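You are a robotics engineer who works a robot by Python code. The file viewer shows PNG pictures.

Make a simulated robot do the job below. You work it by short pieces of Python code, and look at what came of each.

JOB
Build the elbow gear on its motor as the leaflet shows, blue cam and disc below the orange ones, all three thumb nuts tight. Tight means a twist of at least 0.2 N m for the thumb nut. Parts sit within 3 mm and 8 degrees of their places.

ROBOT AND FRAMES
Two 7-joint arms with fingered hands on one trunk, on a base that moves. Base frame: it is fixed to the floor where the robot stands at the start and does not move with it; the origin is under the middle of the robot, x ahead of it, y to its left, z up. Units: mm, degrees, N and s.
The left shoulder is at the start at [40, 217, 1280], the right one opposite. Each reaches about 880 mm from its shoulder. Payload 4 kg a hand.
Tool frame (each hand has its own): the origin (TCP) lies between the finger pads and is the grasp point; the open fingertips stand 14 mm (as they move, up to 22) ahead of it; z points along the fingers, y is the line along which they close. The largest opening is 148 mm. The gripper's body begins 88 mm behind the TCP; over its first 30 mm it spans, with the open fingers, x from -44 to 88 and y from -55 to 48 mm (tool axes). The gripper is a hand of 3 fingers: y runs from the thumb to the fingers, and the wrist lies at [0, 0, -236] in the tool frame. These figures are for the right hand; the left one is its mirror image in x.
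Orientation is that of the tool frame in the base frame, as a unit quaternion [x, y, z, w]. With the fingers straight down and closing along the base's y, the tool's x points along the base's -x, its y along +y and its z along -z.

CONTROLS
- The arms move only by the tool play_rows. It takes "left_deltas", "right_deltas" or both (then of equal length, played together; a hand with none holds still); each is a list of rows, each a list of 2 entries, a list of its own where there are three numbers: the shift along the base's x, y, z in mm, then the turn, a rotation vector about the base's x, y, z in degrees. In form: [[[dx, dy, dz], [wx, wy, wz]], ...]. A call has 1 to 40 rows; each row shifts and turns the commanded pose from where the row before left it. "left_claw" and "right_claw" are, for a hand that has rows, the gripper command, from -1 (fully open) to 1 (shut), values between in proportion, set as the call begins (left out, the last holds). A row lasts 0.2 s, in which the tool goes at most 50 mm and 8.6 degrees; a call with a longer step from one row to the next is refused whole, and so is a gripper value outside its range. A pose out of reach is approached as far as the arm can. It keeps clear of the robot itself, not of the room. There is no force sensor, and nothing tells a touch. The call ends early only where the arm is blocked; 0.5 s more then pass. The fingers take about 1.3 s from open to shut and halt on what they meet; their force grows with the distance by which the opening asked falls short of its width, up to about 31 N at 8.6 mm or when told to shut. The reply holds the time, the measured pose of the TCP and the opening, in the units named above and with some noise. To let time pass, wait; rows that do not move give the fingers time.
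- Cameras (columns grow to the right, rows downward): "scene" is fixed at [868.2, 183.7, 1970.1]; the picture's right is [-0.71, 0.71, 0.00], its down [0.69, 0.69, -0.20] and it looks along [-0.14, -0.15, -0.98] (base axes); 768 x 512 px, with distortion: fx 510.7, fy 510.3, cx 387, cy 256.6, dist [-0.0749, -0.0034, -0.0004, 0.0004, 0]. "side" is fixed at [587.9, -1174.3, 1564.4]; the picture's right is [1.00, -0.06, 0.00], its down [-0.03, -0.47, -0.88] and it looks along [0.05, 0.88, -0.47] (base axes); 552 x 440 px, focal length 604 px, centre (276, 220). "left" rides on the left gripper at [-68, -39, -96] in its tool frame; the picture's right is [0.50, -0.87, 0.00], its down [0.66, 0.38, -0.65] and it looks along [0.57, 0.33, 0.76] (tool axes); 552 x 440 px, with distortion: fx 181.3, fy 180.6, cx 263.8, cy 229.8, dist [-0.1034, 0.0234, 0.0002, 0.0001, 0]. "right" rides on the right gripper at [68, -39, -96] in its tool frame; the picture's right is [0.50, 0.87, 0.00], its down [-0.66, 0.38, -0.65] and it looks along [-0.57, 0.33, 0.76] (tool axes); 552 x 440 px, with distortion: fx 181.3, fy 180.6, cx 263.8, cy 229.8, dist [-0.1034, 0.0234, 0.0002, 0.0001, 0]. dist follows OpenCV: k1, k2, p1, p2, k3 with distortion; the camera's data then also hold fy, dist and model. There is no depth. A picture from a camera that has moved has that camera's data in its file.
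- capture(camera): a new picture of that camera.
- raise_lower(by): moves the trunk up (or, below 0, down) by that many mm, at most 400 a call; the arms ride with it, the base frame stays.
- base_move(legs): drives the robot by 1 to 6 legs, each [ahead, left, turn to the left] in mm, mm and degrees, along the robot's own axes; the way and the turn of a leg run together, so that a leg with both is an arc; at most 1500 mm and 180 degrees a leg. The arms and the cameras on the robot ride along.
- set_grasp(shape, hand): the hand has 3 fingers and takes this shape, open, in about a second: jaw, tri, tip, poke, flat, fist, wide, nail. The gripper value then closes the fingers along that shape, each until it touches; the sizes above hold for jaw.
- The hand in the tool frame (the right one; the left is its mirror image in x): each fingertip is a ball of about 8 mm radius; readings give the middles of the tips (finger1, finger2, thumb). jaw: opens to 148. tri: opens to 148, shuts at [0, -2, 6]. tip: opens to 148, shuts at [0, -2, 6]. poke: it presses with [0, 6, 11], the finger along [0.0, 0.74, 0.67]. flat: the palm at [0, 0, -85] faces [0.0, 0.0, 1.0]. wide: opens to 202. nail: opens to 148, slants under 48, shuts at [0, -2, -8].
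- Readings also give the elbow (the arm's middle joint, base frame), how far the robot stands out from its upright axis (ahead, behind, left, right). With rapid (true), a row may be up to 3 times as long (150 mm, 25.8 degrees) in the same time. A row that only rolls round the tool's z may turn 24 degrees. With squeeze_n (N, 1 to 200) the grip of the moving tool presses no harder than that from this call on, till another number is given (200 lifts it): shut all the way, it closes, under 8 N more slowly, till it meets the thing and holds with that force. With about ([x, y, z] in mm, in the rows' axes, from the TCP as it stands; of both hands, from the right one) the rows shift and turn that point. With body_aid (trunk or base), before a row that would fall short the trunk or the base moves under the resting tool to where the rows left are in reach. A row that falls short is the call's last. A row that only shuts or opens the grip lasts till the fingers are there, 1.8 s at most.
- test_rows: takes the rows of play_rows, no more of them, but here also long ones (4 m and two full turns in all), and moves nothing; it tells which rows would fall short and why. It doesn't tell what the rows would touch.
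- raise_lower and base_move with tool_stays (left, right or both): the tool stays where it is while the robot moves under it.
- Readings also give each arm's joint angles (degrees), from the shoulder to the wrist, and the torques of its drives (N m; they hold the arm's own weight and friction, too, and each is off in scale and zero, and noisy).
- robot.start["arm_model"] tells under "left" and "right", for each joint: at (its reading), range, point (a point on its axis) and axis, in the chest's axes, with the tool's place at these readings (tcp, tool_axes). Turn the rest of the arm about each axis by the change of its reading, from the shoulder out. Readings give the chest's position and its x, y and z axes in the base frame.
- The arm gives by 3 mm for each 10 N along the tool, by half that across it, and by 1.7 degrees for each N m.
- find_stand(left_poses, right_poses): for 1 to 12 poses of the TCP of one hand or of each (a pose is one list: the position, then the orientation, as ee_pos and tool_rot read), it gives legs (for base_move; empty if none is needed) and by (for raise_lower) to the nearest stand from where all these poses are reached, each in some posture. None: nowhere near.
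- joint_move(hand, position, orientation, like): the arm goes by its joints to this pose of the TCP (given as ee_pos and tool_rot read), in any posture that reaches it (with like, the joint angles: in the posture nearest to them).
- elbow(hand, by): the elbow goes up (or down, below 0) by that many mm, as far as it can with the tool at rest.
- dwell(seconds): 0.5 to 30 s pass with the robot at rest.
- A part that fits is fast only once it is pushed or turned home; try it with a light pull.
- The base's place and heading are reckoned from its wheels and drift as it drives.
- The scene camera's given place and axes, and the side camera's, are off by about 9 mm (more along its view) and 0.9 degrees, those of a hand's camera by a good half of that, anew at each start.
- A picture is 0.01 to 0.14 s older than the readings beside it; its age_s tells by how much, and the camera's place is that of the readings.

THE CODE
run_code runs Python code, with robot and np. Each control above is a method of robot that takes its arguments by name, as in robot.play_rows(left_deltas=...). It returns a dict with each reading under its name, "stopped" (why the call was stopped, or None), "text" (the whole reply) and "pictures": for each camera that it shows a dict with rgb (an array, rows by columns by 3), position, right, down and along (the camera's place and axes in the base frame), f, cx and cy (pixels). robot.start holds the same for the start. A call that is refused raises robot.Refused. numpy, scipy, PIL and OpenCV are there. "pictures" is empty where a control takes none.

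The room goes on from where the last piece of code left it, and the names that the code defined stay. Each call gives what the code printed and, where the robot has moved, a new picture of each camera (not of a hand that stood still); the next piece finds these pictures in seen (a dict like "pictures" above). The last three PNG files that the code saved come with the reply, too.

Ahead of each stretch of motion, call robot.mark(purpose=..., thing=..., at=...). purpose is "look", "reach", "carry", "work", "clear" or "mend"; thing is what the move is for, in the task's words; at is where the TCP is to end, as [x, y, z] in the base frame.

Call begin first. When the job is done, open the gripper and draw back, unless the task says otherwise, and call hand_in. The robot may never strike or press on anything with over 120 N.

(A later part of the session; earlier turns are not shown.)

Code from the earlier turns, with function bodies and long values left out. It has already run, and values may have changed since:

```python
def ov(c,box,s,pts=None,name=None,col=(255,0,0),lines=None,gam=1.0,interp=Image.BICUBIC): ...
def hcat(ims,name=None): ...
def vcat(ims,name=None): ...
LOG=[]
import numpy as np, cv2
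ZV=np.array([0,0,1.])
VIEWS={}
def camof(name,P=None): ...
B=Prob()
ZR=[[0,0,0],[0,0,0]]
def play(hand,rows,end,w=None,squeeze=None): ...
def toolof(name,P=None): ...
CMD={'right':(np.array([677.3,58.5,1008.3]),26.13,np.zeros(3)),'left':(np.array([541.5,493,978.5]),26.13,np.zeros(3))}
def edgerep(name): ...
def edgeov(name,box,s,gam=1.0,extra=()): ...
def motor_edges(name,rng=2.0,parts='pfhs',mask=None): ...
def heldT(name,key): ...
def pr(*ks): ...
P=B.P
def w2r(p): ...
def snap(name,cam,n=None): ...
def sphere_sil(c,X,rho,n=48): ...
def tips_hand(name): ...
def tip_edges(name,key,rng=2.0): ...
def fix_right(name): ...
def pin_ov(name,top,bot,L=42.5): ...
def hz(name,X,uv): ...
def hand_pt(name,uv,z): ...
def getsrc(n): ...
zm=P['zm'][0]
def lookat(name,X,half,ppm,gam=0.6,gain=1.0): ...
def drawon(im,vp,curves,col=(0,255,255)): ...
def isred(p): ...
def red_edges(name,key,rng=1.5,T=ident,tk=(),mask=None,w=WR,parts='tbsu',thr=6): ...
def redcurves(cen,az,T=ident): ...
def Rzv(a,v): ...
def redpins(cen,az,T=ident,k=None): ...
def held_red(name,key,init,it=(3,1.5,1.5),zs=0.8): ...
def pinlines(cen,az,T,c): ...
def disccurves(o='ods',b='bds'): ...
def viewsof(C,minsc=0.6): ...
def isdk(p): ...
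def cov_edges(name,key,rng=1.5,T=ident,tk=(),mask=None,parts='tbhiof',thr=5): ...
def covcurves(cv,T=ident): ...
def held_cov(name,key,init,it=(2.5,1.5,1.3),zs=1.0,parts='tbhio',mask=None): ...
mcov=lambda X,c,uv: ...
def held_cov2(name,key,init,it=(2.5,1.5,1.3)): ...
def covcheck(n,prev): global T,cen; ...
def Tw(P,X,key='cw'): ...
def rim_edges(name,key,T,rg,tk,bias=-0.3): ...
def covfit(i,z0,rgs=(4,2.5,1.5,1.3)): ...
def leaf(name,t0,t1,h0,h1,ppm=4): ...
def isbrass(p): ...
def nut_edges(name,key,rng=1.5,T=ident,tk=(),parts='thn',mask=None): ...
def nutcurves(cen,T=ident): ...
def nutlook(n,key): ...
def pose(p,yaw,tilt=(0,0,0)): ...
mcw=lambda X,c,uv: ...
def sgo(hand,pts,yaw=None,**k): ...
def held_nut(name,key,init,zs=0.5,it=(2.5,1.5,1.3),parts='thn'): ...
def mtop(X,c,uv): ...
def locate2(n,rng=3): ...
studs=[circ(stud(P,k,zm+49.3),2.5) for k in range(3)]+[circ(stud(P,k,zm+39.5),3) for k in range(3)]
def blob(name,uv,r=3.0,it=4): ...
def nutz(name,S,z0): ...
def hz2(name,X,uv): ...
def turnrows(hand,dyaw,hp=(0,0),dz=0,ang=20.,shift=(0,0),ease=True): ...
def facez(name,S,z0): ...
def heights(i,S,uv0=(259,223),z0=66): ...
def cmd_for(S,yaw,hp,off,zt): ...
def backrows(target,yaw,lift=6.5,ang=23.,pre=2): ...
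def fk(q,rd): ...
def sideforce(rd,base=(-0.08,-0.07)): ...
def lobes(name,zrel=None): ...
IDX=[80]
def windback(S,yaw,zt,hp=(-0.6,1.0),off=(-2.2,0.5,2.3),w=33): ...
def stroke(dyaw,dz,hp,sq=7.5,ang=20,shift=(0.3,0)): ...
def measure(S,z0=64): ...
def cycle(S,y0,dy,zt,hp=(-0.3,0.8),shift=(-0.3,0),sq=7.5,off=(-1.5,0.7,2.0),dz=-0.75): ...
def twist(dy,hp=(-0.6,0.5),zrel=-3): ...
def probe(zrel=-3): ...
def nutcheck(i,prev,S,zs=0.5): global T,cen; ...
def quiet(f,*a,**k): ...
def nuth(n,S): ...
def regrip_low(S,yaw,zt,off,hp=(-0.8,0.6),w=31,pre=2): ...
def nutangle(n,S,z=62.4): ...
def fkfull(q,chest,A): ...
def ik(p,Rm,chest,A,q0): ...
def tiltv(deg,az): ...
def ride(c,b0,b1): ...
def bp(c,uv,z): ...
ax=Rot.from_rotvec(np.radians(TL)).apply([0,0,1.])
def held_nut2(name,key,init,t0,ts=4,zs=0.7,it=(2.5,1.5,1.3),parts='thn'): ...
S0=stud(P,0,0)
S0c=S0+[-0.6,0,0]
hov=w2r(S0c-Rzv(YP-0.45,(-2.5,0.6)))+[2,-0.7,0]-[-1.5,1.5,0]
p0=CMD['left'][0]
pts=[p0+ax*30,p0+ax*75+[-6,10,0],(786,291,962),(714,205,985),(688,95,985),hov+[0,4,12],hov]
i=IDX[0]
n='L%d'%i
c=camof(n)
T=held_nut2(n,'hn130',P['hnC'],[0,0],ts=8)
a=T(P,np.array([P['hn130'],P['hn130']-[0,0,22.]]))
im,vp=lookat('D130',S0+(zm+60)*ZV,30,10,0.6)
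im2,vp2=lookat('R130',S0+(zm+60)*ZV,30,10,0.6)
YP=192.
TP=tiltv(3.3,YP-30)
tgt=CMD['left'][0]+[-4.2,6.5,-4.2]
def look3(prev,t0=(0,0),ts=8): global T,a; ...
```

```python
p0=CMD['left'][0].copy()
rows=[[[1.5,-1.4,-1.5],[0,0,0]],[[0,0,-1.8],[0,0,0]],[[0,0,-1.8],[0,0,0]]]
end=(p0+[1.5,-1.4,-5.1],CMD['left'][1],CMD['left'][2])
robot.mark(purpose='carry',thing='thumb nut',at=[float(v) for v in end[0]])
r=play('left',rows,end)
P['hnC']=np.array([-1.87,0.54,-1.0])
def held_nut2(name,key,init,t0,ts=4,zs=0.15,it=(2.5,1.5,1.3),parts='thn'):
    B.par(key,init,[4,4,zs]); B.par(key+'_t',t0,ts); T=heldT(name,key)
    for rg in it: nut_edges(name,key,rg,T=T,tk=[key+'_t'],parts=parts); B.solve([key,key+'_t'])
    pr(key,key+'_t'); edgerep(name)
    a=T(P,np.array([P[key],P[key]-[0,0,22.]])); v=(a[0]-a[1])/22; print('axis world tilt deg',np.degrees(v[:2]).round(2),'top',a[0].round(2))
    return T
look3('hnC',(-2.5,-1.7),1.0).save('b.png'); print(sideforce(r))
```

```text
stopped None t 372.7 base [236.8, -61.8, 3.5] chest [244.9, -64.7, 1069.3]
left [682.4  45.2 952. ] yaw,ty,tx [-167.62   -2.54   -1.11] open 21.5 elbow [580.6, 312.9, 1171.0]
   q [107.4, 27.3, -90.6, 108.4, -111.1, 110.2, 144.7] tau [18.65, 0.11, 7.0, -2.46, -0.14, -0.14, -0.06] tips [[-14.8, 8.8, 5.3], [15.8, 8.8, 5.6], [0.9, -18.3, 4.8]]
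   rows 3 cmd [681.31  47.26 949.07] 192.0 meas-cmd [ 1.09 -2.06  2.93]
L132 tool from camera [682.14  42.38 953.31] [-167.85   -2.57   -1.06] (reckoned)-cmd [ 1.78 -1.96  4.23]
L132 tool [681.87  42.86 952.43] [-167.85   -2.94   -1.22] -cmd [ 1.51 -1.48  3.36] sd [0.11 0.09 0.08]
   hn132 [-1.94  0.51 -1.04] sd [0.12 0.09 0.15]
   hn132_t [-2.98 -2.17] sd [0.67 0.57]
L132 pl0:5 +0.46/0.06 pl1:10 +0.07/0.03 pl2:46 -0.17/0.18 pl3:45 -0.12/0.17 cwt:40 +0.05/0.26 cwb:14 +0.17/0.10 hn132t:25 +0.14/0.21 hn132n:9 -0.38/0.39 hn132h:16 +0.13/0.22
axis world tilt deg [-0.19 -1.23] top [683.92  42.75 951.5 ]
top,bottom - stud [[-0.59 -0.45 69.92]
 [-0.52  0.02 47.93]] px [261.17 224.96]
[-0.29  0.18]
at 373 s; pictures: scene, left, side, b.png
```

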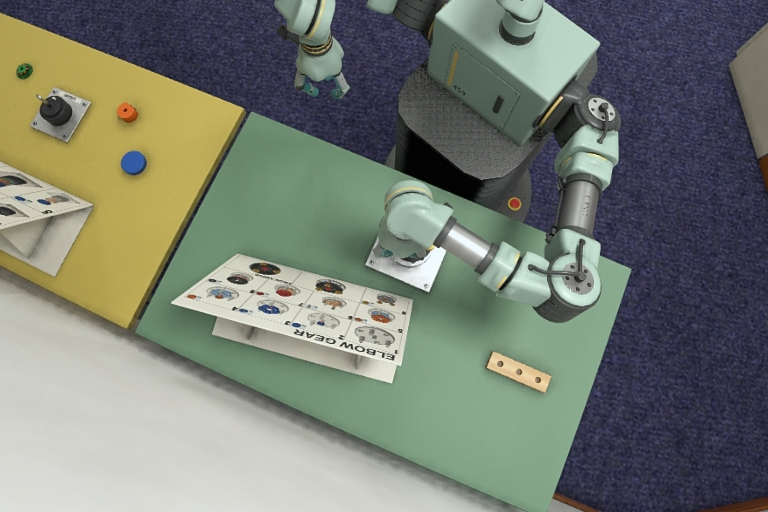

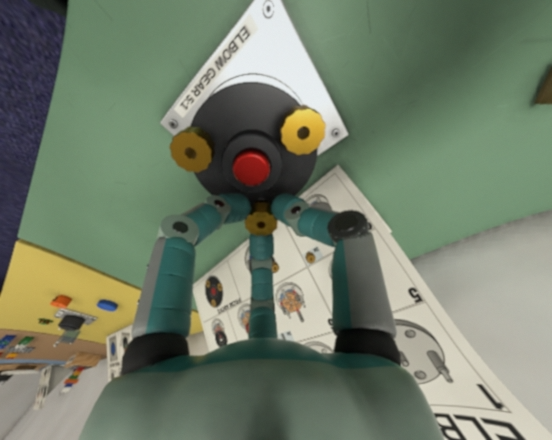

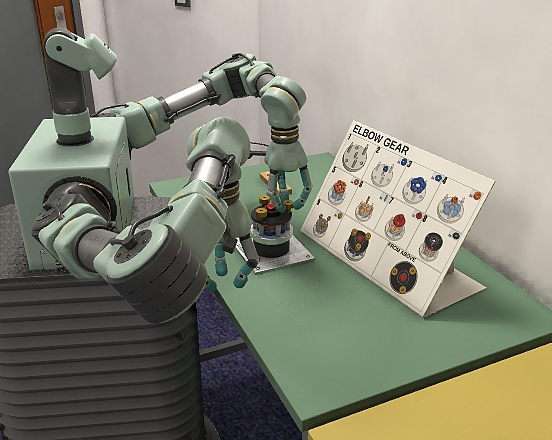

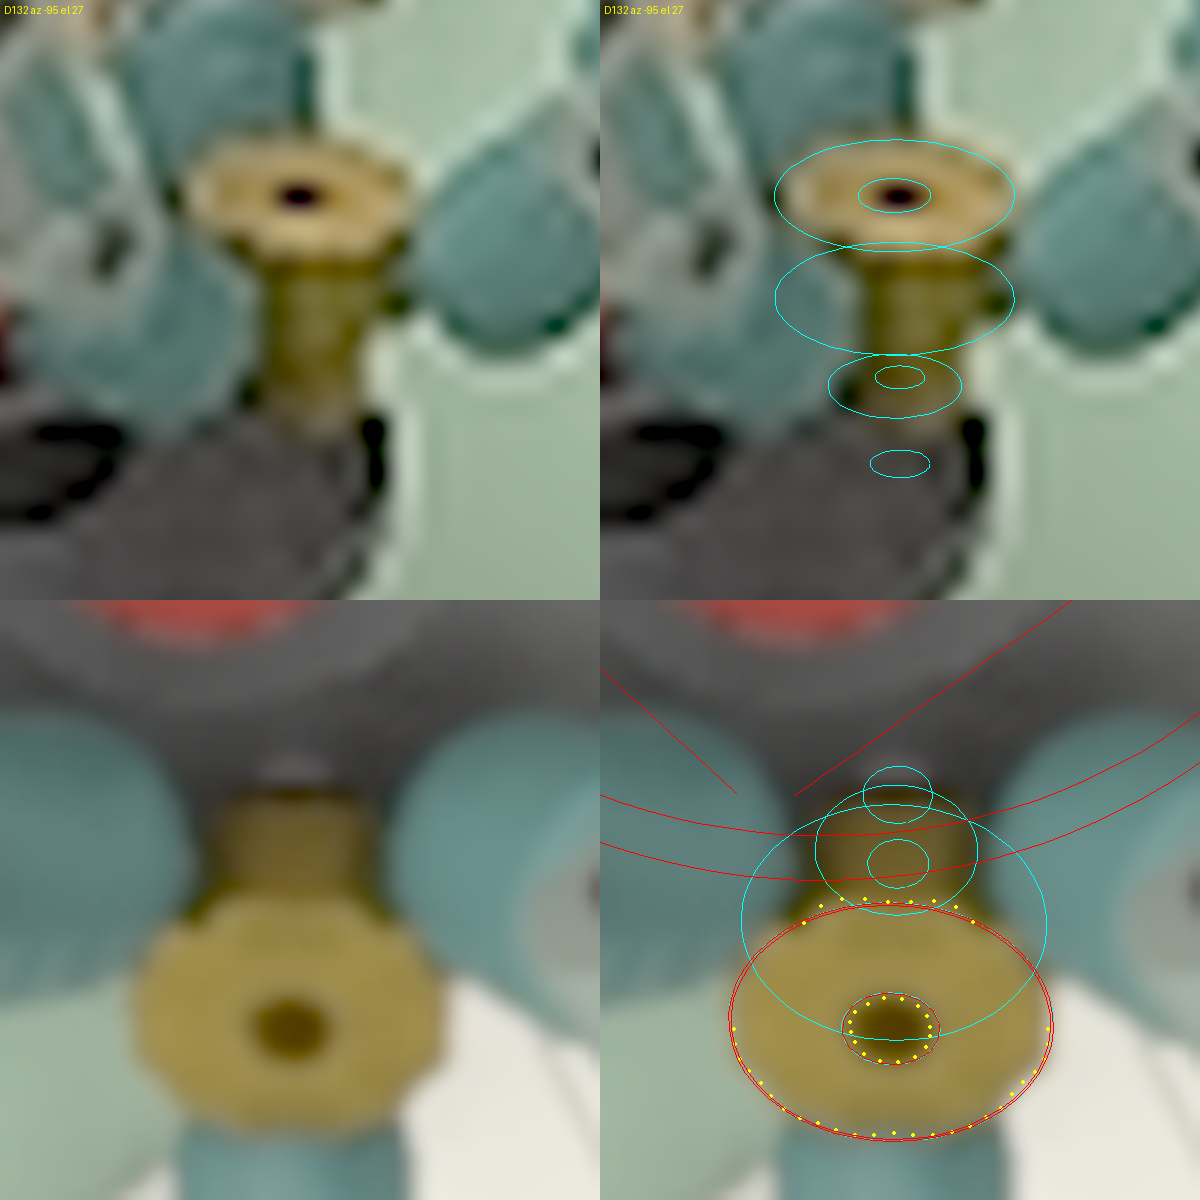

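```python
p0=CMD['left'][0].copy(); y0=CMD['left'][1]; t0=CMD['left'][2]
hp=(-1.94,0.51)
dxy=(Rzv(y0,hp)-Rzv(y0-20,hp))[:2]
rows=[[[0,0.1,-1.7],[0,0,0]],[[0,0.1,-1.7],[0,0,0]]]+[[[float(dxy[0]/3),float(dxy[1]/3),-0.2],[0,0,-20/3]]]*3
end=(p0+[dxy[0],dxy[1]+0.2,-4.0],y0-20,tiltv(3.3,y0-20-30))
robot.mark(purpose='work',thing='thumb nut',at=[float(v) for v in end[0]])
r=play('left',rows,end)
P['hnC']=P['hn132'].copy()
look3('hnC',(-2.9,-2),1.0).save('b.png'); print(sideforce(r))
```

```text
stopped None t 374.1 base [236.8, -61.8, 3.5] chest [244.6, -64.6, 1069.3]
left [682.5  45.7 949.9] yaw,ty,tx [172.27  -2.15  -2.21] open 21.3 elbow [579.5, 320.0, 1172.5]
   q [107.8, 27.9, -91.9, 108.3, -109.1, 107.5, 125.0] tau [19.4, -0.12, 6.54, -2.63, -0.18, -0.32, -0.16] tips [[-14.8, 8.8, 5.3], [16.0, 9.0, 5.3], [0.9, -18.3, 4.8]]
   rows 5 cmd [681.46  48.14 945.07] 172.0 meas-cmd [ 1.04 -2.44  4.83]
L133 tool from camera [682.53  42.25 949.62] [172.04  -2.13  -2.12] (reckoned)-cmd [ 2.02 -2.96  4.55]
L133 tool [681.91  43.31 948.84] [171.94  -2.36  -2.29] -cmd [ 1.39 -1.91  3.77] sd [0.11 0.09 0.09]
   hn133 [-1.97  0.   -1.05] sd [0.12 0.09 0.15]
   hn133_t [-2.38 -1.95] sd [0.7  0.57]
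L133 pl1:20 +0.05/0.08 pl2:46 -0.11/0.19 pl3:30 -0.04/0.11 cwt:40 +0.09/0.23 cwb:12 +0.16/0.12 hn133t:25 -0.07/0.19 hn133n:6 -0.22/0.27 hn133h:16 +0.24/0.19
axis world tilt deg [-0.76 -0.34] top [683.9   42.99 947.89]
top,bottom - stud [[-0.61 -0.21 66.31]
 [-0.32 -0.08 44.32]] px [261.66 224.49]
[-0.67  1.04]
at 374 s; pictures: scene, left, side, b.png
```

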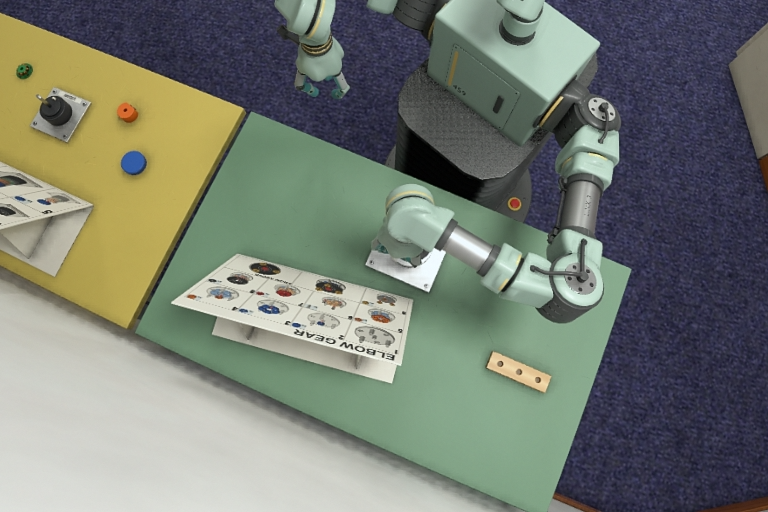

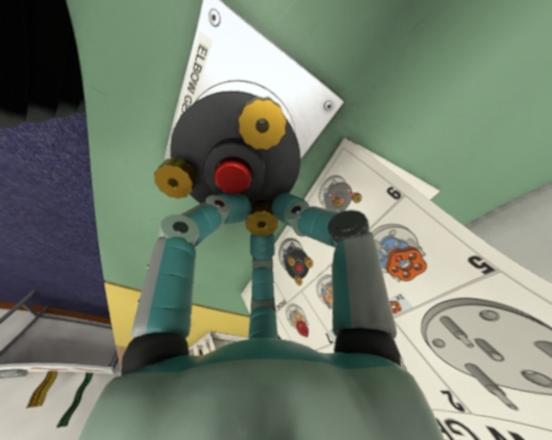

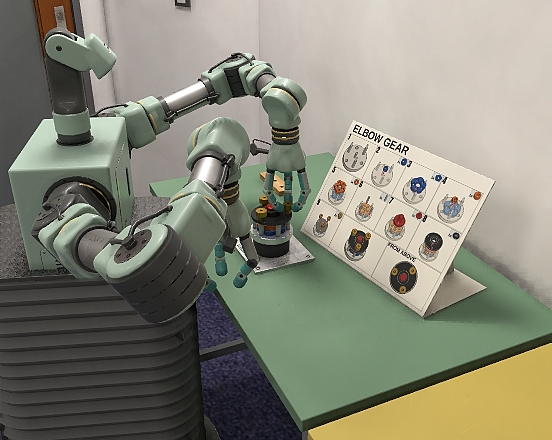

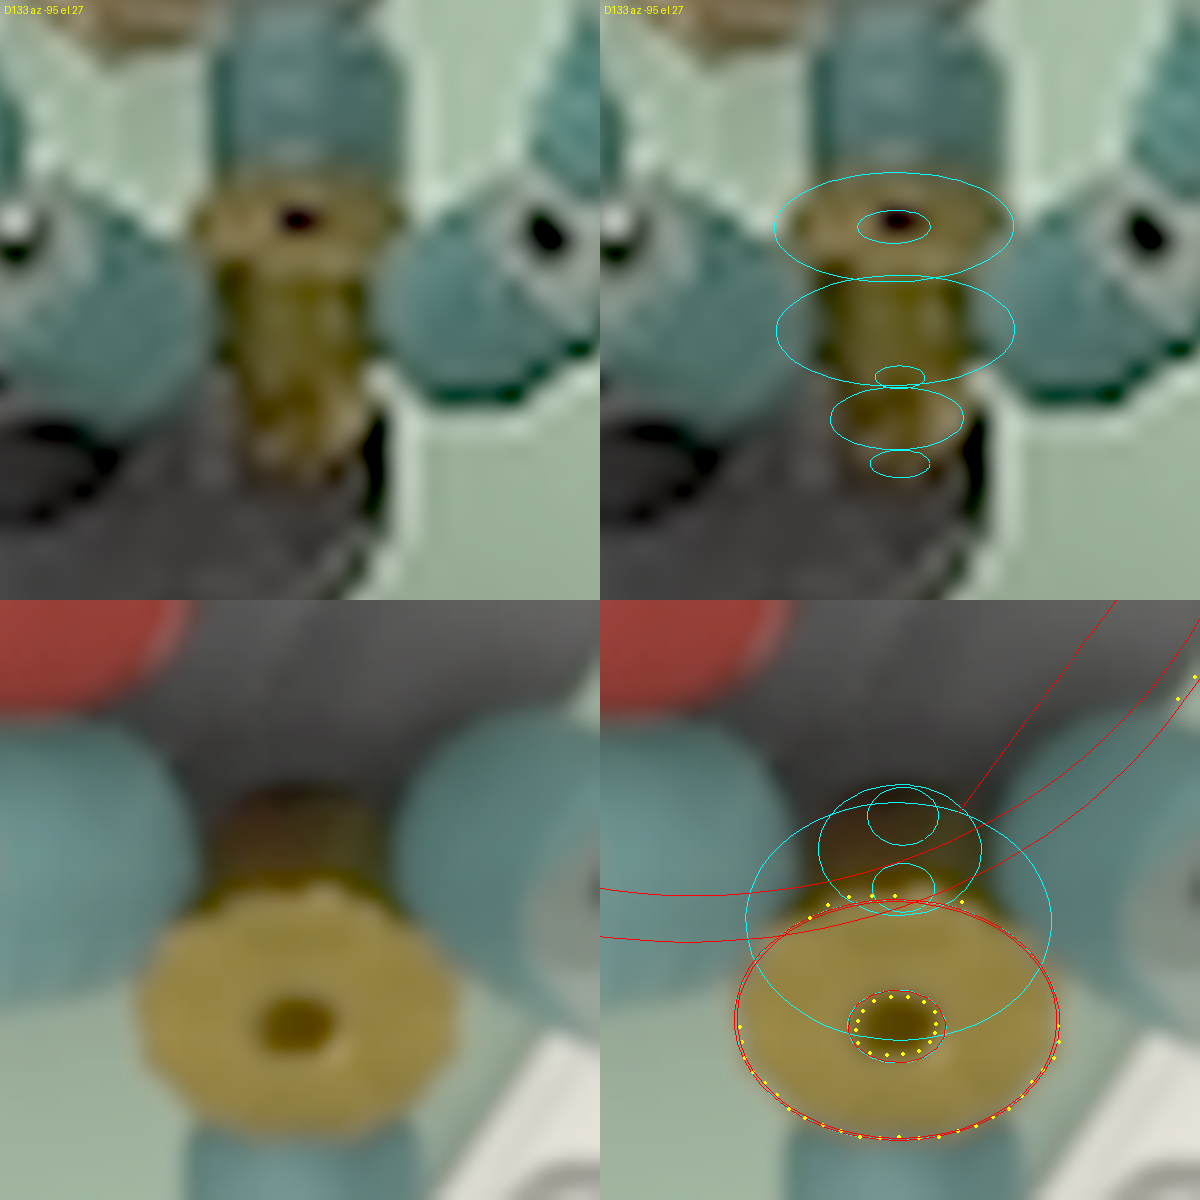

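```python
OFF=(1.4,-1.6,3.6)
tgt=cmd_for(S0c,215,(-0.6,0.9),OFF,69.2)
robot.mark(purpose='reach',thing='thumb nut',at=[float(v) for v in tgt])
r=sgo('left',[tgt],215,w=33,pre=2,tilt=(0,0,0),ang=8,ease=False)
a_=measure(S0c,66)
print(nutangle(a_,S0c,66.3), lobes(a_,-3))
hcat([ov(camof(a_),(200,160,320,280),6,gam=0.7),lookat('D'+a_[1:],S0c+(zm+55)*ZV,36,10,0.6)[0]]).save('b.png')
```

```text
stopped None t 377.1 base [236.8, -61.8, 3.5] chest [244.9, -64.8, 1069.3]
left [685.1  45.1 951.4] yaw,ty,tx [-144.47    0.22   -0.07] open 33.2 elbow [586.0, 310.4, 1162.4]
   q [106.0, 26.1, -89.5, 105.2, -112.0, 114.4, 163.8] tau [19.37, -0.62, 6.43, -2.7, -0.05, 0.05, -0.07] tips [[-21.0, 11.5, 5.9], [20.6, 11.5, 5.9], [0.0, -23.6, 6.2]]
   rows 8 cmd [682.46  48.14 947.17] 215 meas-cmd [ 2.64 -3.04  4.23]
L134 tool from camera [684.92  42.82 950.69] [-144.78    0.23   -0.03] (reckoned)-cmd [ 3.42 -2.38  3.51]
L134 tool [684.29  43.6  951.04] [-144.76   -0.06   -0.16] -cmd [ 2.78 -1.6   3.86] sd [0.12 0.12 0.1 ]
134 px [260.34 221.21] hand cam 66.9 [ 0.5 -0. ] side face 67.1 side hole (np.float64(66.7), array([-0.05, -0.  ])) tool 69.46 cmd 65.6 read 69.83
(-4.4, 0.46) (np.float64(-9.7), np.float64(0.46))
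at 377 s; pictures: scene, left, side, b.png
```

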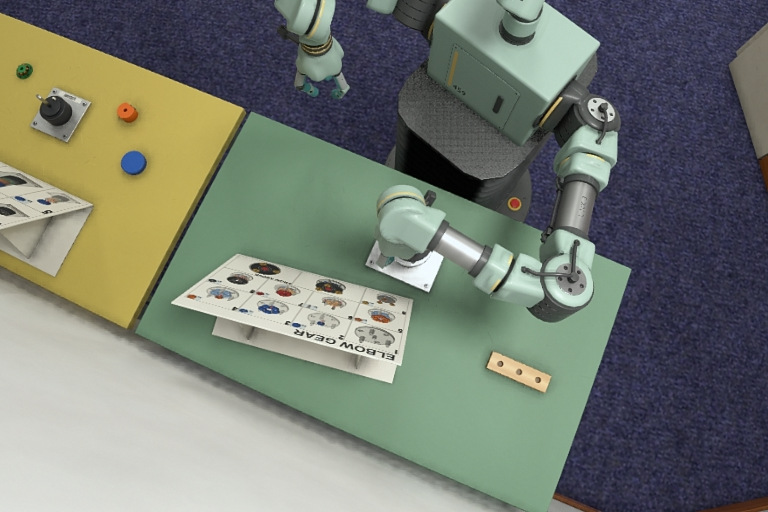

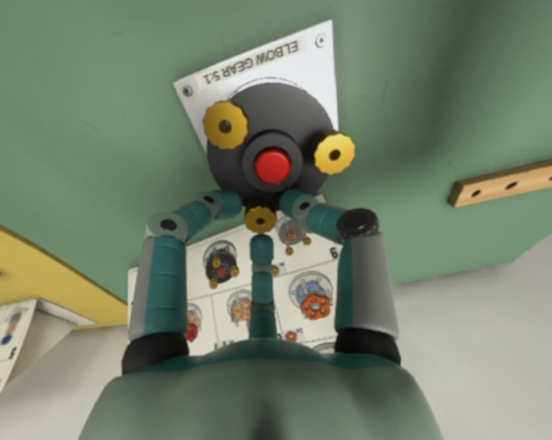

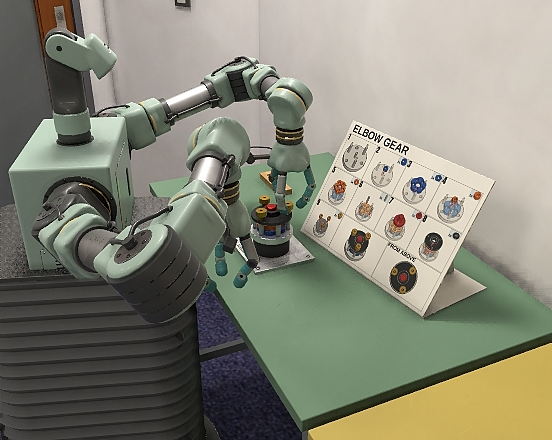

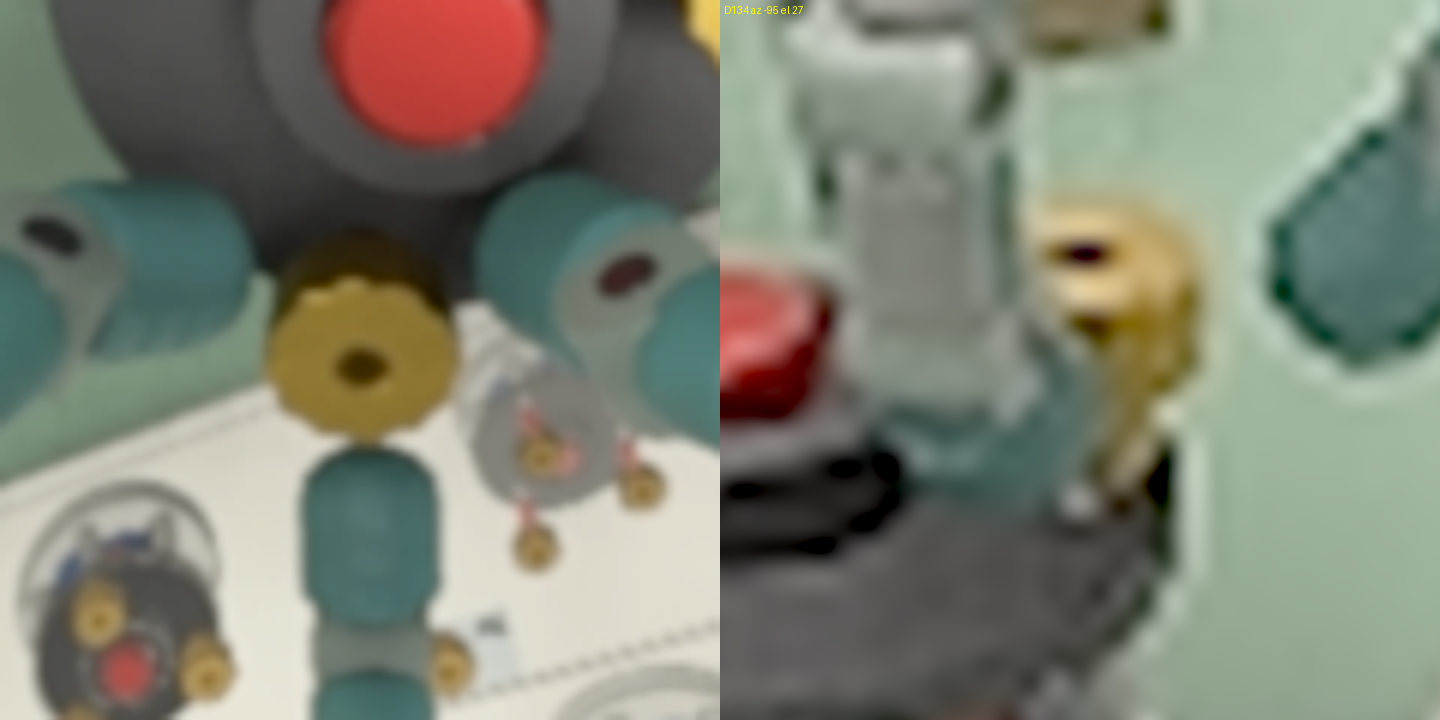

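```python
tgt=CMD['left'][0]+[-1.1,0,-0.2]
robot.mark(purpose='work',thing='thumb nut',at=[float(v) for v in tgt])
r=play('left',[[[-1.1,0,-0.2],[0,0,0]]]+[ZR]*4,(tgt,215.,np.zeros(3)),w=0,squeeze=7.5)
IDX[0]+=1; b_='L%d'%IDX[0]; snap(b_,'left',12); locate2(b_)
rows,end=turnrows('left',-275,(-0.5,0.7),-0.75,ang=20,shift=(0,0.3))
t=robot.test_rows(left_deltas=rows)['text']; assert 'every row' in t,t
print(r['left_opening'])
assert r['left_opening']<24.5
r=play('left',rows,end); print('   side force',sideforce(r).round(1))
c_=measure(S0c,66)
lb=[lobes(m,-3) for m in(a_,b_,c_)]; print('LOBES',[(float(u),float(v)) for u,v in lb],'tau7',LOG[-1]['left_joint torques'][6])
hcat([ov(camof(m),(230,190,290,250),7,gam=0.7) for m in(a_,b_,c_)]+[lookat('D'+c_[1:],S0c+(zm+52)*ZV,30,7,0.6)[0]]).save('b.png')
```

```text
stopped None t 378.2 base [236.8, -61.8, 3.5] chest [244.9, -64.7, 1069.3]
left [684.3  45.6 950.7] yaw,ty,tx [-144.62    0.25    0.04] open 21.7 elbow [587.3, 310.9, 1164.5]
   q [105.9, 26.2, -89.5, 105.4, -112.0, 114.4, 164.0] tau [19.25, 0.03, 6.92, -2.37, -0.2, -0.16, -0.07] tips [[-16.3, 9.5, 5.3], [16.7, 9.3, 4.8], [1.2, -17.6, 6.2]]
   rows 5 cmd [681.36  48.14 946.97] 215.0 meas-cmd [ 2.94 -2.54  3.73]
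L135 tool from camera [683.92  42.24 950.76] [-144.92    0.18    0.04] (reckoned)-cmd [ 3.52 -2.96  3.79]
L135 tool [683.48  43.49 950.41] [-144.83    0.04   -0.15] -cmd [ 3.08 -1.72  3.44] sd [0.12 0.14 0.11]
21.7
stopped None t 381.8 base [236.8, -61.8, 3.5] chest [244.6, -64.6, 1069.3]
left [684.5  45.1 950.6] yaw,ty,tx [-59.59   0.17  -0.3 ] open 21.5 elbow [566.5, 303.5, 1219.0]
   q [117.2, 24.9, -105.3, 105.5, -96.2, 96.6, -106.8] tau [18.59, 0.08, 6.73, -3.55, -0.39, -0.36, -0.07] tips [[-16.3, 9.5, 5.3], [16.7, 9.3, 4.8], [1.2, -17.6, 6.2]]
   rows 15 cmd [681.81  47.37 946.22] -60.0 meas-cmd [ 2.69 -2.27  4.38]
   side force [-1.5  0.4]
L136 tool from camera [684.14  43.01 950.84] [-59.75  -0.    -0.34] (reckoned)-cmd [ 3.28 -1.42  4.62]
L136 tool [684.51  42.45 950.25] [-59.71  -0.02  -0.25] -cmd [ 3.66 -1.98  4.03] sd [0.15 0.11 0.11]
136 px [260.89 222.87] hand cam 66.56 [-0.25  0.01] side face 63.18 side hole (np.float64(66.9), array([0.38, 0.01])) tool 68.68 cmd 64.65 read 69.03
LOBES [(-9.7, 0.46), (12.0, 0.53), (12.6, 1.98)] tau7 -0.07
at 382 s; pictures: scene, left, side, b.png
```

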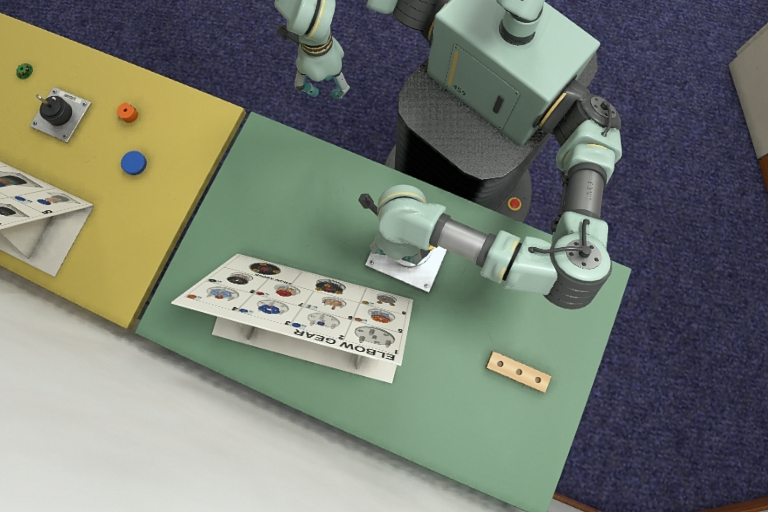

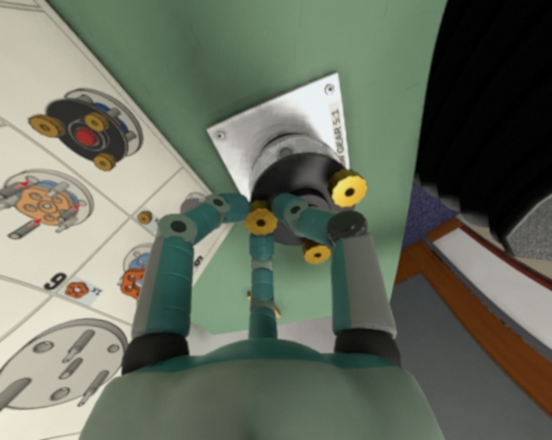

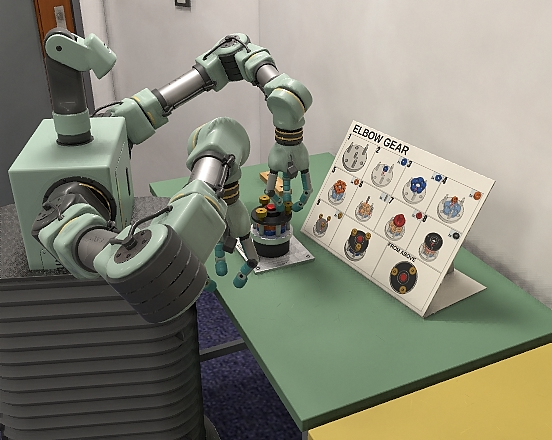

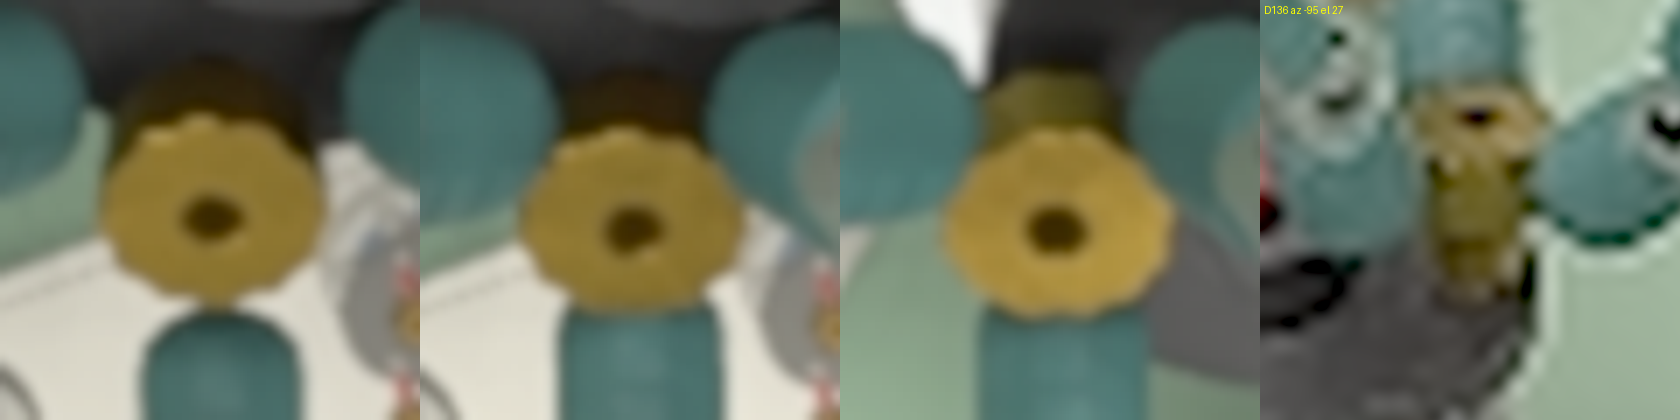

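```python
S0d=S0+[-0.2,0.2,0]
print([round(nuth(m,S0d),2) for m in (a_,b_,c_)])
OFF=(3.0,-1.7,3.6)
im=quiet(cycle,S0d,215,-275,68.9,hp=(-0.7,0.6),shift=(-0.6,0.3),off=OFF,dz=-1.3)
i=IDX[0]
for m in ('L%d'%(i-2),'L%d'%(i-1),'L%d'%i):
    if m=='L%d'%(i-1): quiet(locate2,m)
    p,R=toolof(m); print(m,'h',round(nuth(m,S0d),2),'tool',(p-S0d-zm*ZV).round(2),'off',(w2r(p)-VIEWS[m]['read']['cmd']['left'][0]).round(2),blob(m,(260,221),7))
im.save('b.png')
```

```text
[66.38, 66.52, 66.32]
137 px [259.01 221.17] hand cam 65.76 [0.31 0.  ] side face 66.48 side hole (np.float64(66.66), array([0.26, 0.01])) tool 69.39 cmd 65.3 read 69.33
   side force [-2.1  0.2]
139 px [260.66 222.01] hand cam 65.24 [0.4 0. ] side face 62.64 side hole (np.float64(64.76), array([-0.11,  0.  ])) tool 68.46 cmd 64.0 read 67.43
LOBES [(-5.6, 0.64), (-8.9, 0.85), (11.8, 2.07)] tau7 -0.15
L137 h 65.76 tool [-0.46  1.2  69.39] off [ 3.59 -0.98  4.09] [259.01 221.17]
L138 h 65.94 tool [-0.55  0.69 68.85] off [ 3.51 -1.49  3.55] [259.67 221.93]
L139 h 65.24 tool [-0.07 -0.78 68.46] off [ 3.85 -2.26  4.46] [260.66 222.01]
at 391 s; pictures: scene, side, b.png
```

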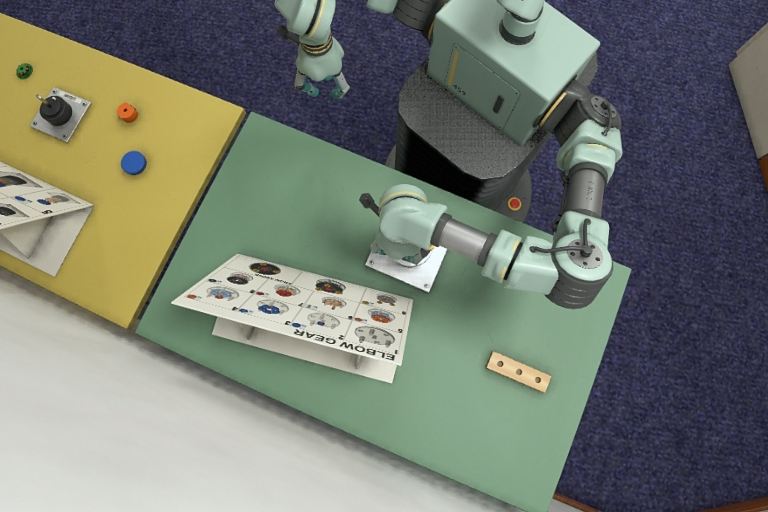

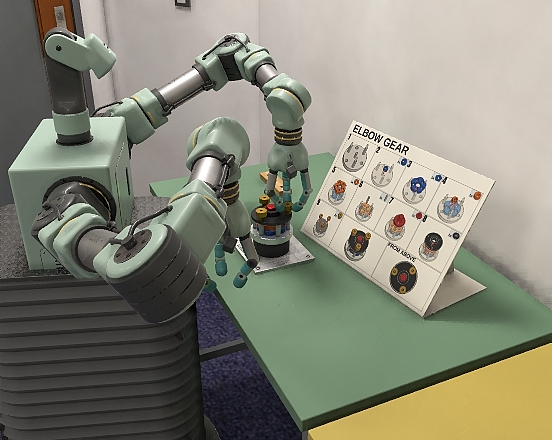

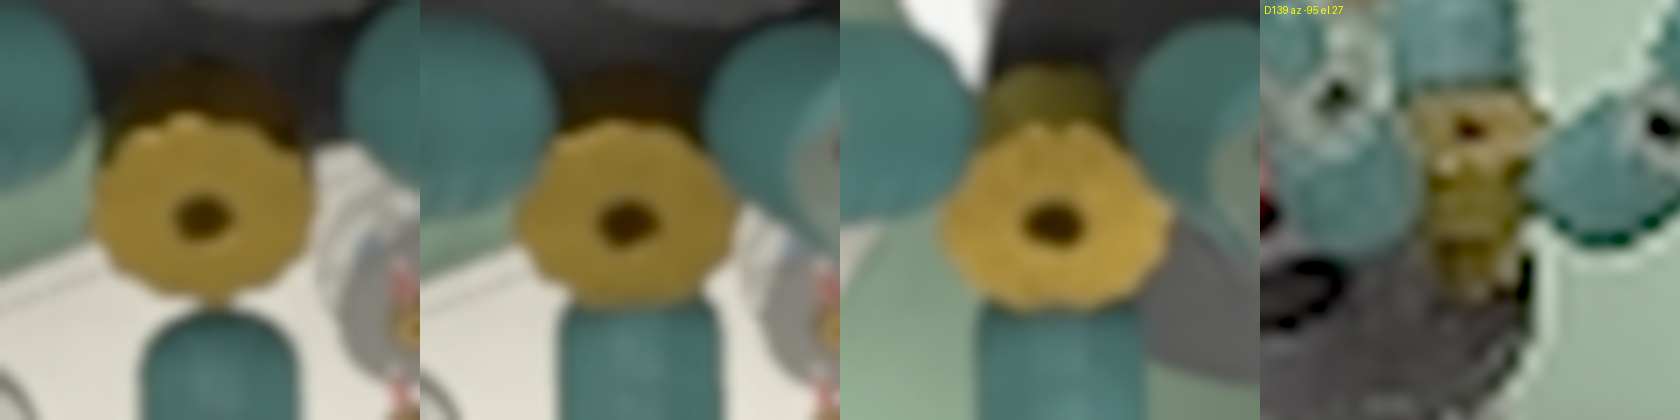

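```python
def rep3():
    i=IDX[0]
    for m in ('L%d'%(i-2),'L%d'%(i-1),'L%d'%i):
        if m=='L%d'%(i-1): quiet(locate2,m)
        p,R=toolof(m); print(m,'h',round(nuth(m,S0d),2),'tool',(p-S0d-zm*ZV).round(2),'off',(w2r(p)-VIEWS[m]['read']['cmd']['left'][0]).round(2),blob(m,(260,221),7))
OFF=(3.5,-1.3,3.8); ims=[]
for zt in (68.4,68.2):
    ims.append(quiet(cycle,S0d,215,-275,zt,hp=(-0.7,0.6),shift=(-0.5,0.7),off=OFF,dz=-1.25)); rep3()
    if LOG[-1]['left_joint torques'][6]<-0.25 or LOG[-1]['left_opening']<19: break
vcat(ims).save('b.png')
```

```text
140 px [259.94 221.22] hand cam 65.08 [ 0.36 -0.  ] side face 65.92 side hole (np.float64(64.94), array([0.1, 0. ])) tool 68.76 cmd 64.6 read 69.43
   side force [-1.8  1.1]
142 px [260.95 222.25] hand cam 64.6 [ 0.44 -0.  ] side face 61.9 side hole (np.float64(64.4), array([ 0.11, -0.  ])) tool 67.6 cmd 63.35 read 67.73
LOBES [(2.6, 0.24), (-9.7, 0.48), (11.5, 1.54)] tau7 -0.15
L140 h 65.08 tool [-0.5   0.55 68.76] off [ 4.06 -1.23  4.16] [259.94 221.22]
L141 h 65.08 tool [-0.45  0.58 68.25] off [ 4.11 -1.2   3.65] [259.9 221.6]
L142 h 64.6 tool [ 0.11 -0.86 67.6 ] off [ 4.43 -2.34  4.25] [260.95 222.25]
143 px [261.3  221.28] hand cam 64.46 [0.42 0.  ] side face 64.88 side hole (np.float64(64.34), array([-0.03,  0.  ])) tool 68.2 cmd 64.4 read 67.83
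   side force [-2.5  0.6]
145 px [261.26 221.51] hand cam 63.84 [0.54 0.01] side face 60.24 side hole (np.float64(64.44), array([0.2, 0. ])) tool 67.26 cmd 63.15 read 66.43
LOBES [(-2.5, 0.85), (-11.1, 0.3), (13.4, 1.54)] tau7 -0.05
L143 h 64.46 tool [-0.52 -0.42 68.2 ] off [ 4.04 -2.2   3.8 ] [261.3  221.28]
L144 h 64.14 tool [-0.36 -0.28 67.46] off [ 4.21 -2.06  3.06] [260.92 221.44]
L145 h 63.84 tool [ 0.28 -0.49 67.26] off [ 4.6  -1.97  4.11] [261.26 221.51]
at 411 s; pictures: scene, side, b.png
```

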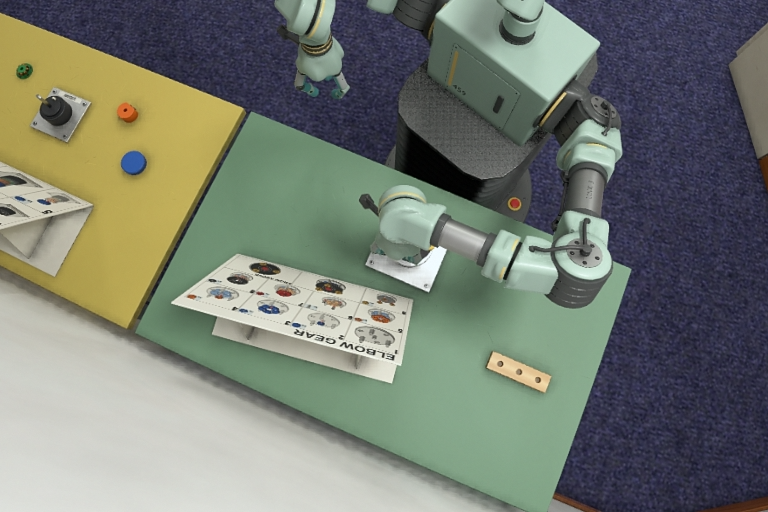

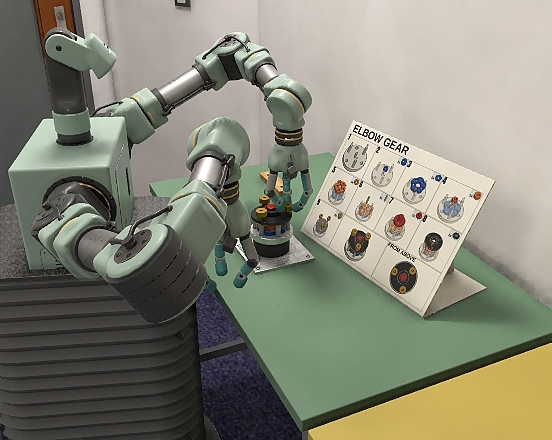

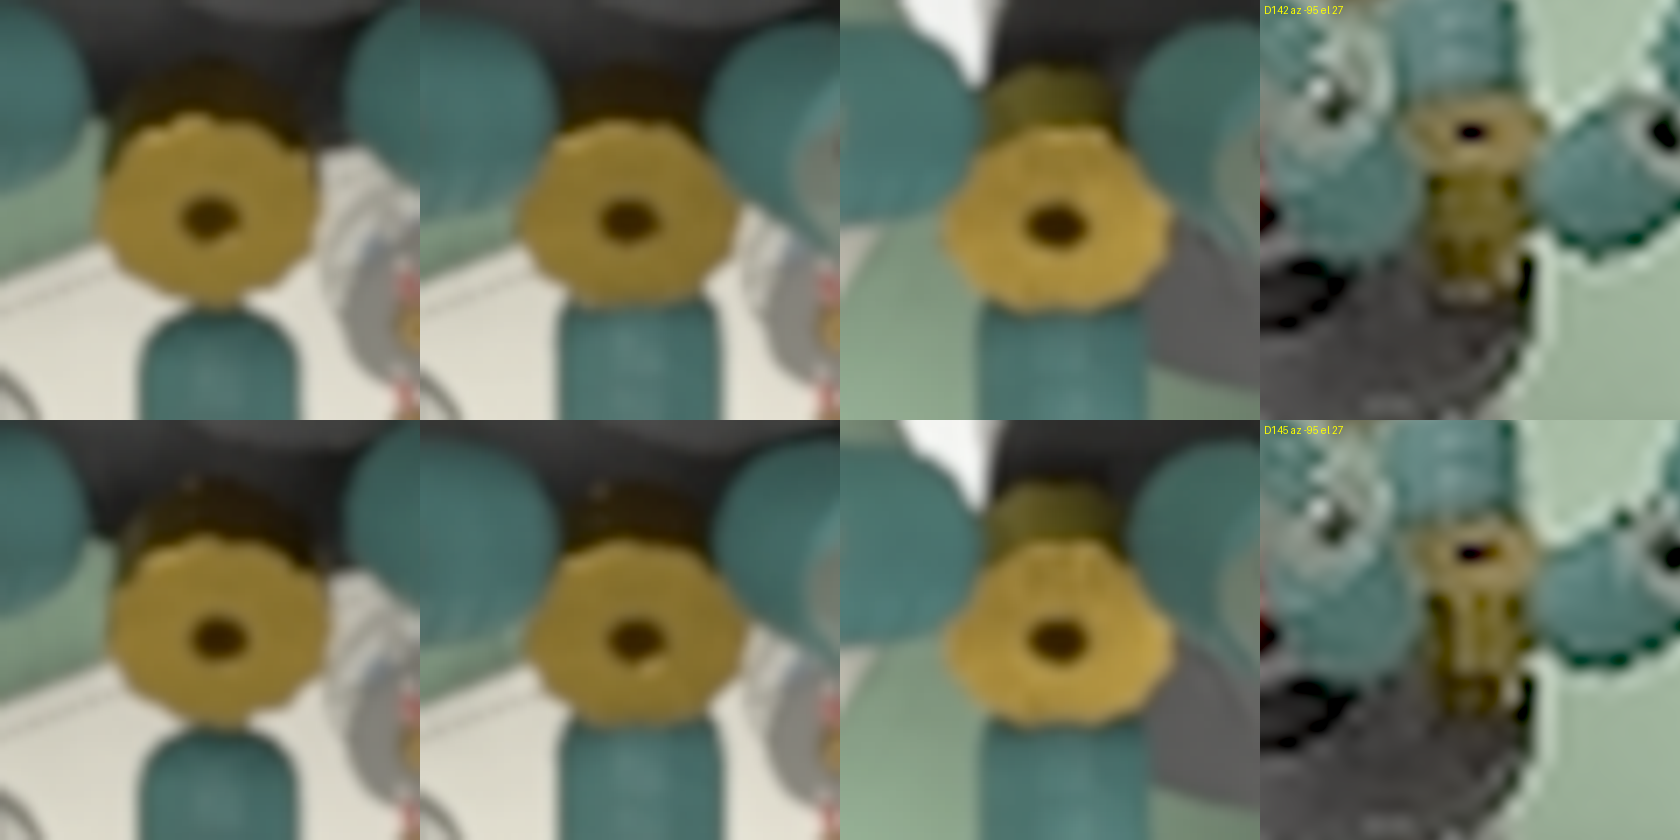

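```python
OFF=(4.1,-1.7,3.6)
im=quiet(cycle,S0d,215,-275,68.2,hp=(-0.7,0.6),shift=(-0.5,0.5),off=OFF,dz=-1.25); rep3()
print(LOG[-1]['left_fingertips'],LOG[-1]['left_opening'])
im.save('b.png')
```

```text
146 px [260.27 220.78] hand cam 63.54 [ 0.01 -0.01] side face 64.3 side hole (np.float64(64.2), array([0.25, 0.  ])) tool 68.81 cmd 64.6 read 68.13
   side force [1.5 0.9]
148 px [261.11 221.27] hand cam 63.12 [0.52 0.  ] side face 59.66 side hole (np.float64(63.24), array([-0.23, -0.  ])) tool 67.73 cmd 63.35 read 67.43
LOBES [(-5.1, 0.81), (-5.0, 0.93), (11.6, 1.52)] tau7 -0.15
L146 h 63.54 tool [-1.3  -0.01 68.81] off [ 3.86 -2.19  4.21] [260.27 220.78]
L147 h 63.66 tool [-0.71 -0.17 68.37] off [ 4.45 -2.35  3.77] [260.63 220.68]
L148 h 63.12 tool [ 0.16 -1.22 67.73] off [ 5.08 -2.9   4.38] [261.11 221.27]
[[-15.1, 9.5, 6.0], [15.8, 9.6, 5.1], [0.2, -18.3, 5.2]] 21.9
at 420 s; pictures: scene, side, b.png
```

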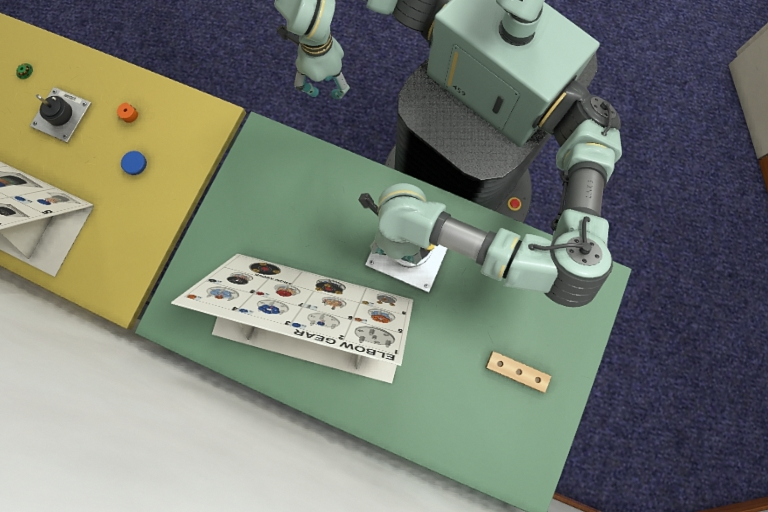

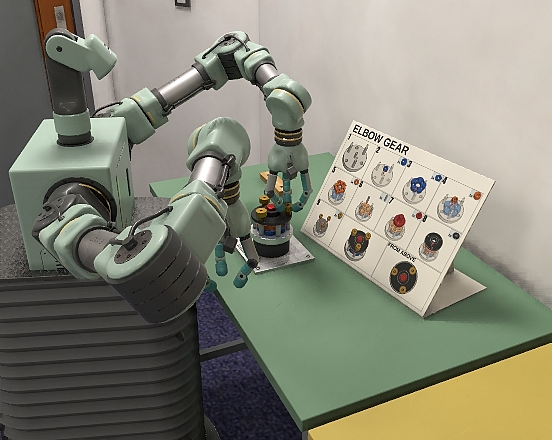

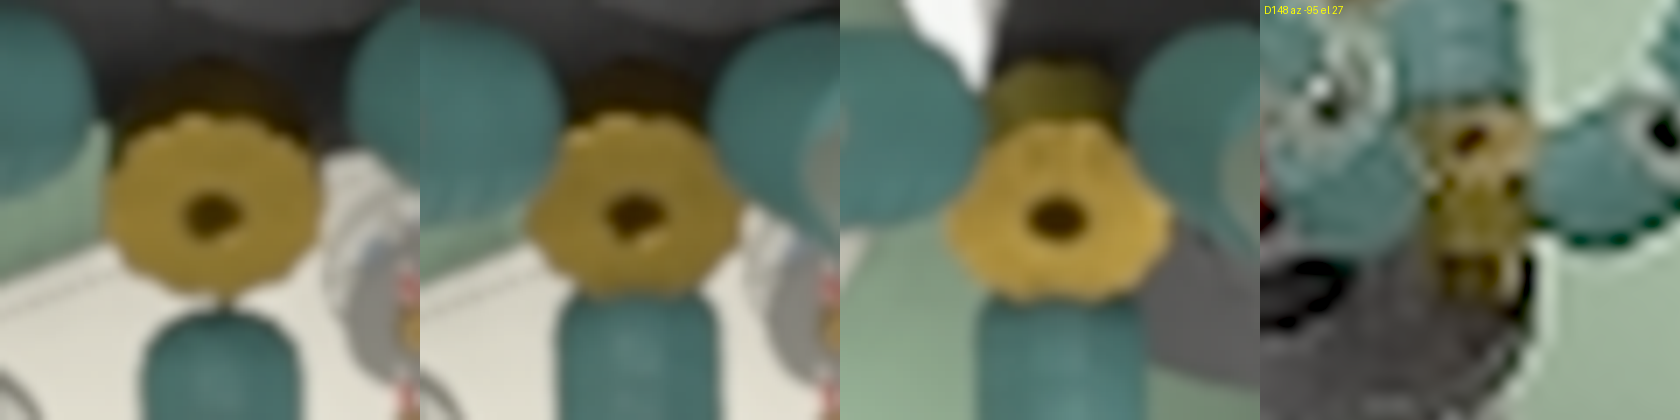

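```python
OFF=(4.2,-2.1,3.9)
im=quiet(cycle,S0d,215,-140,68.1,hp=(-0.7,0.6),shift=(-0.3,0.3),off=OFF,dz=-0.6); rep3()
print(LOG[-1]['left_fingertips'],LOG[-1]['left_opening'])
i=IDX[0]; print([nutangle('L%d'%j,S0d,62.8) for j in (i-3,i-2,i-1,i)])
im.save('b.png')
```

```text
149 px [259.76 220.39] hand cam 62.78 [0.23 0.  ] side face 63.46 side hole (np.float64(63.04), array([0.08, 0.  ])) tool 68.87 cmd 64.2 read 68.33
   side force [-1.  -3.3]
151 px [262.15 221.75] hand cam 64.02 [ 0.91 -0.01] side face 61.1 side hole (np.float64(62.4), array([-0.12,  0.  ])) tool 68.53 cmd 63.6 read 67.93
LOBES [(-0.6, 0.79), (-6.5, 0.75), (-10.9, 0.86)] tau7 -0.24
L149 h 62.78 tool [-1.57  0.54 68.87] off [ 3.69 -2.05  4.67] [259.76 220.39]
L150 h 62.64 tool [-0.96  0.21 68.1 ] off [ 4.3  -2.38  3.9 ] [260.16 220.27]
L151 h 64.0 tool [ 0.65  1.56 68.53] off [ 4.52 -1.75  4.93] [262.13 221.75]
[[-14.2, 10.1, 6.1], [17.0, 8.3, 6.4], [-0.7, -16.9, 6.1]] 19.2
[(12.1, 1.53), (4.6, 0.76), (-1.4, 0.72), (4.5, 0.93)]
at 428 s; pictures: scene, left, side, b.png
```

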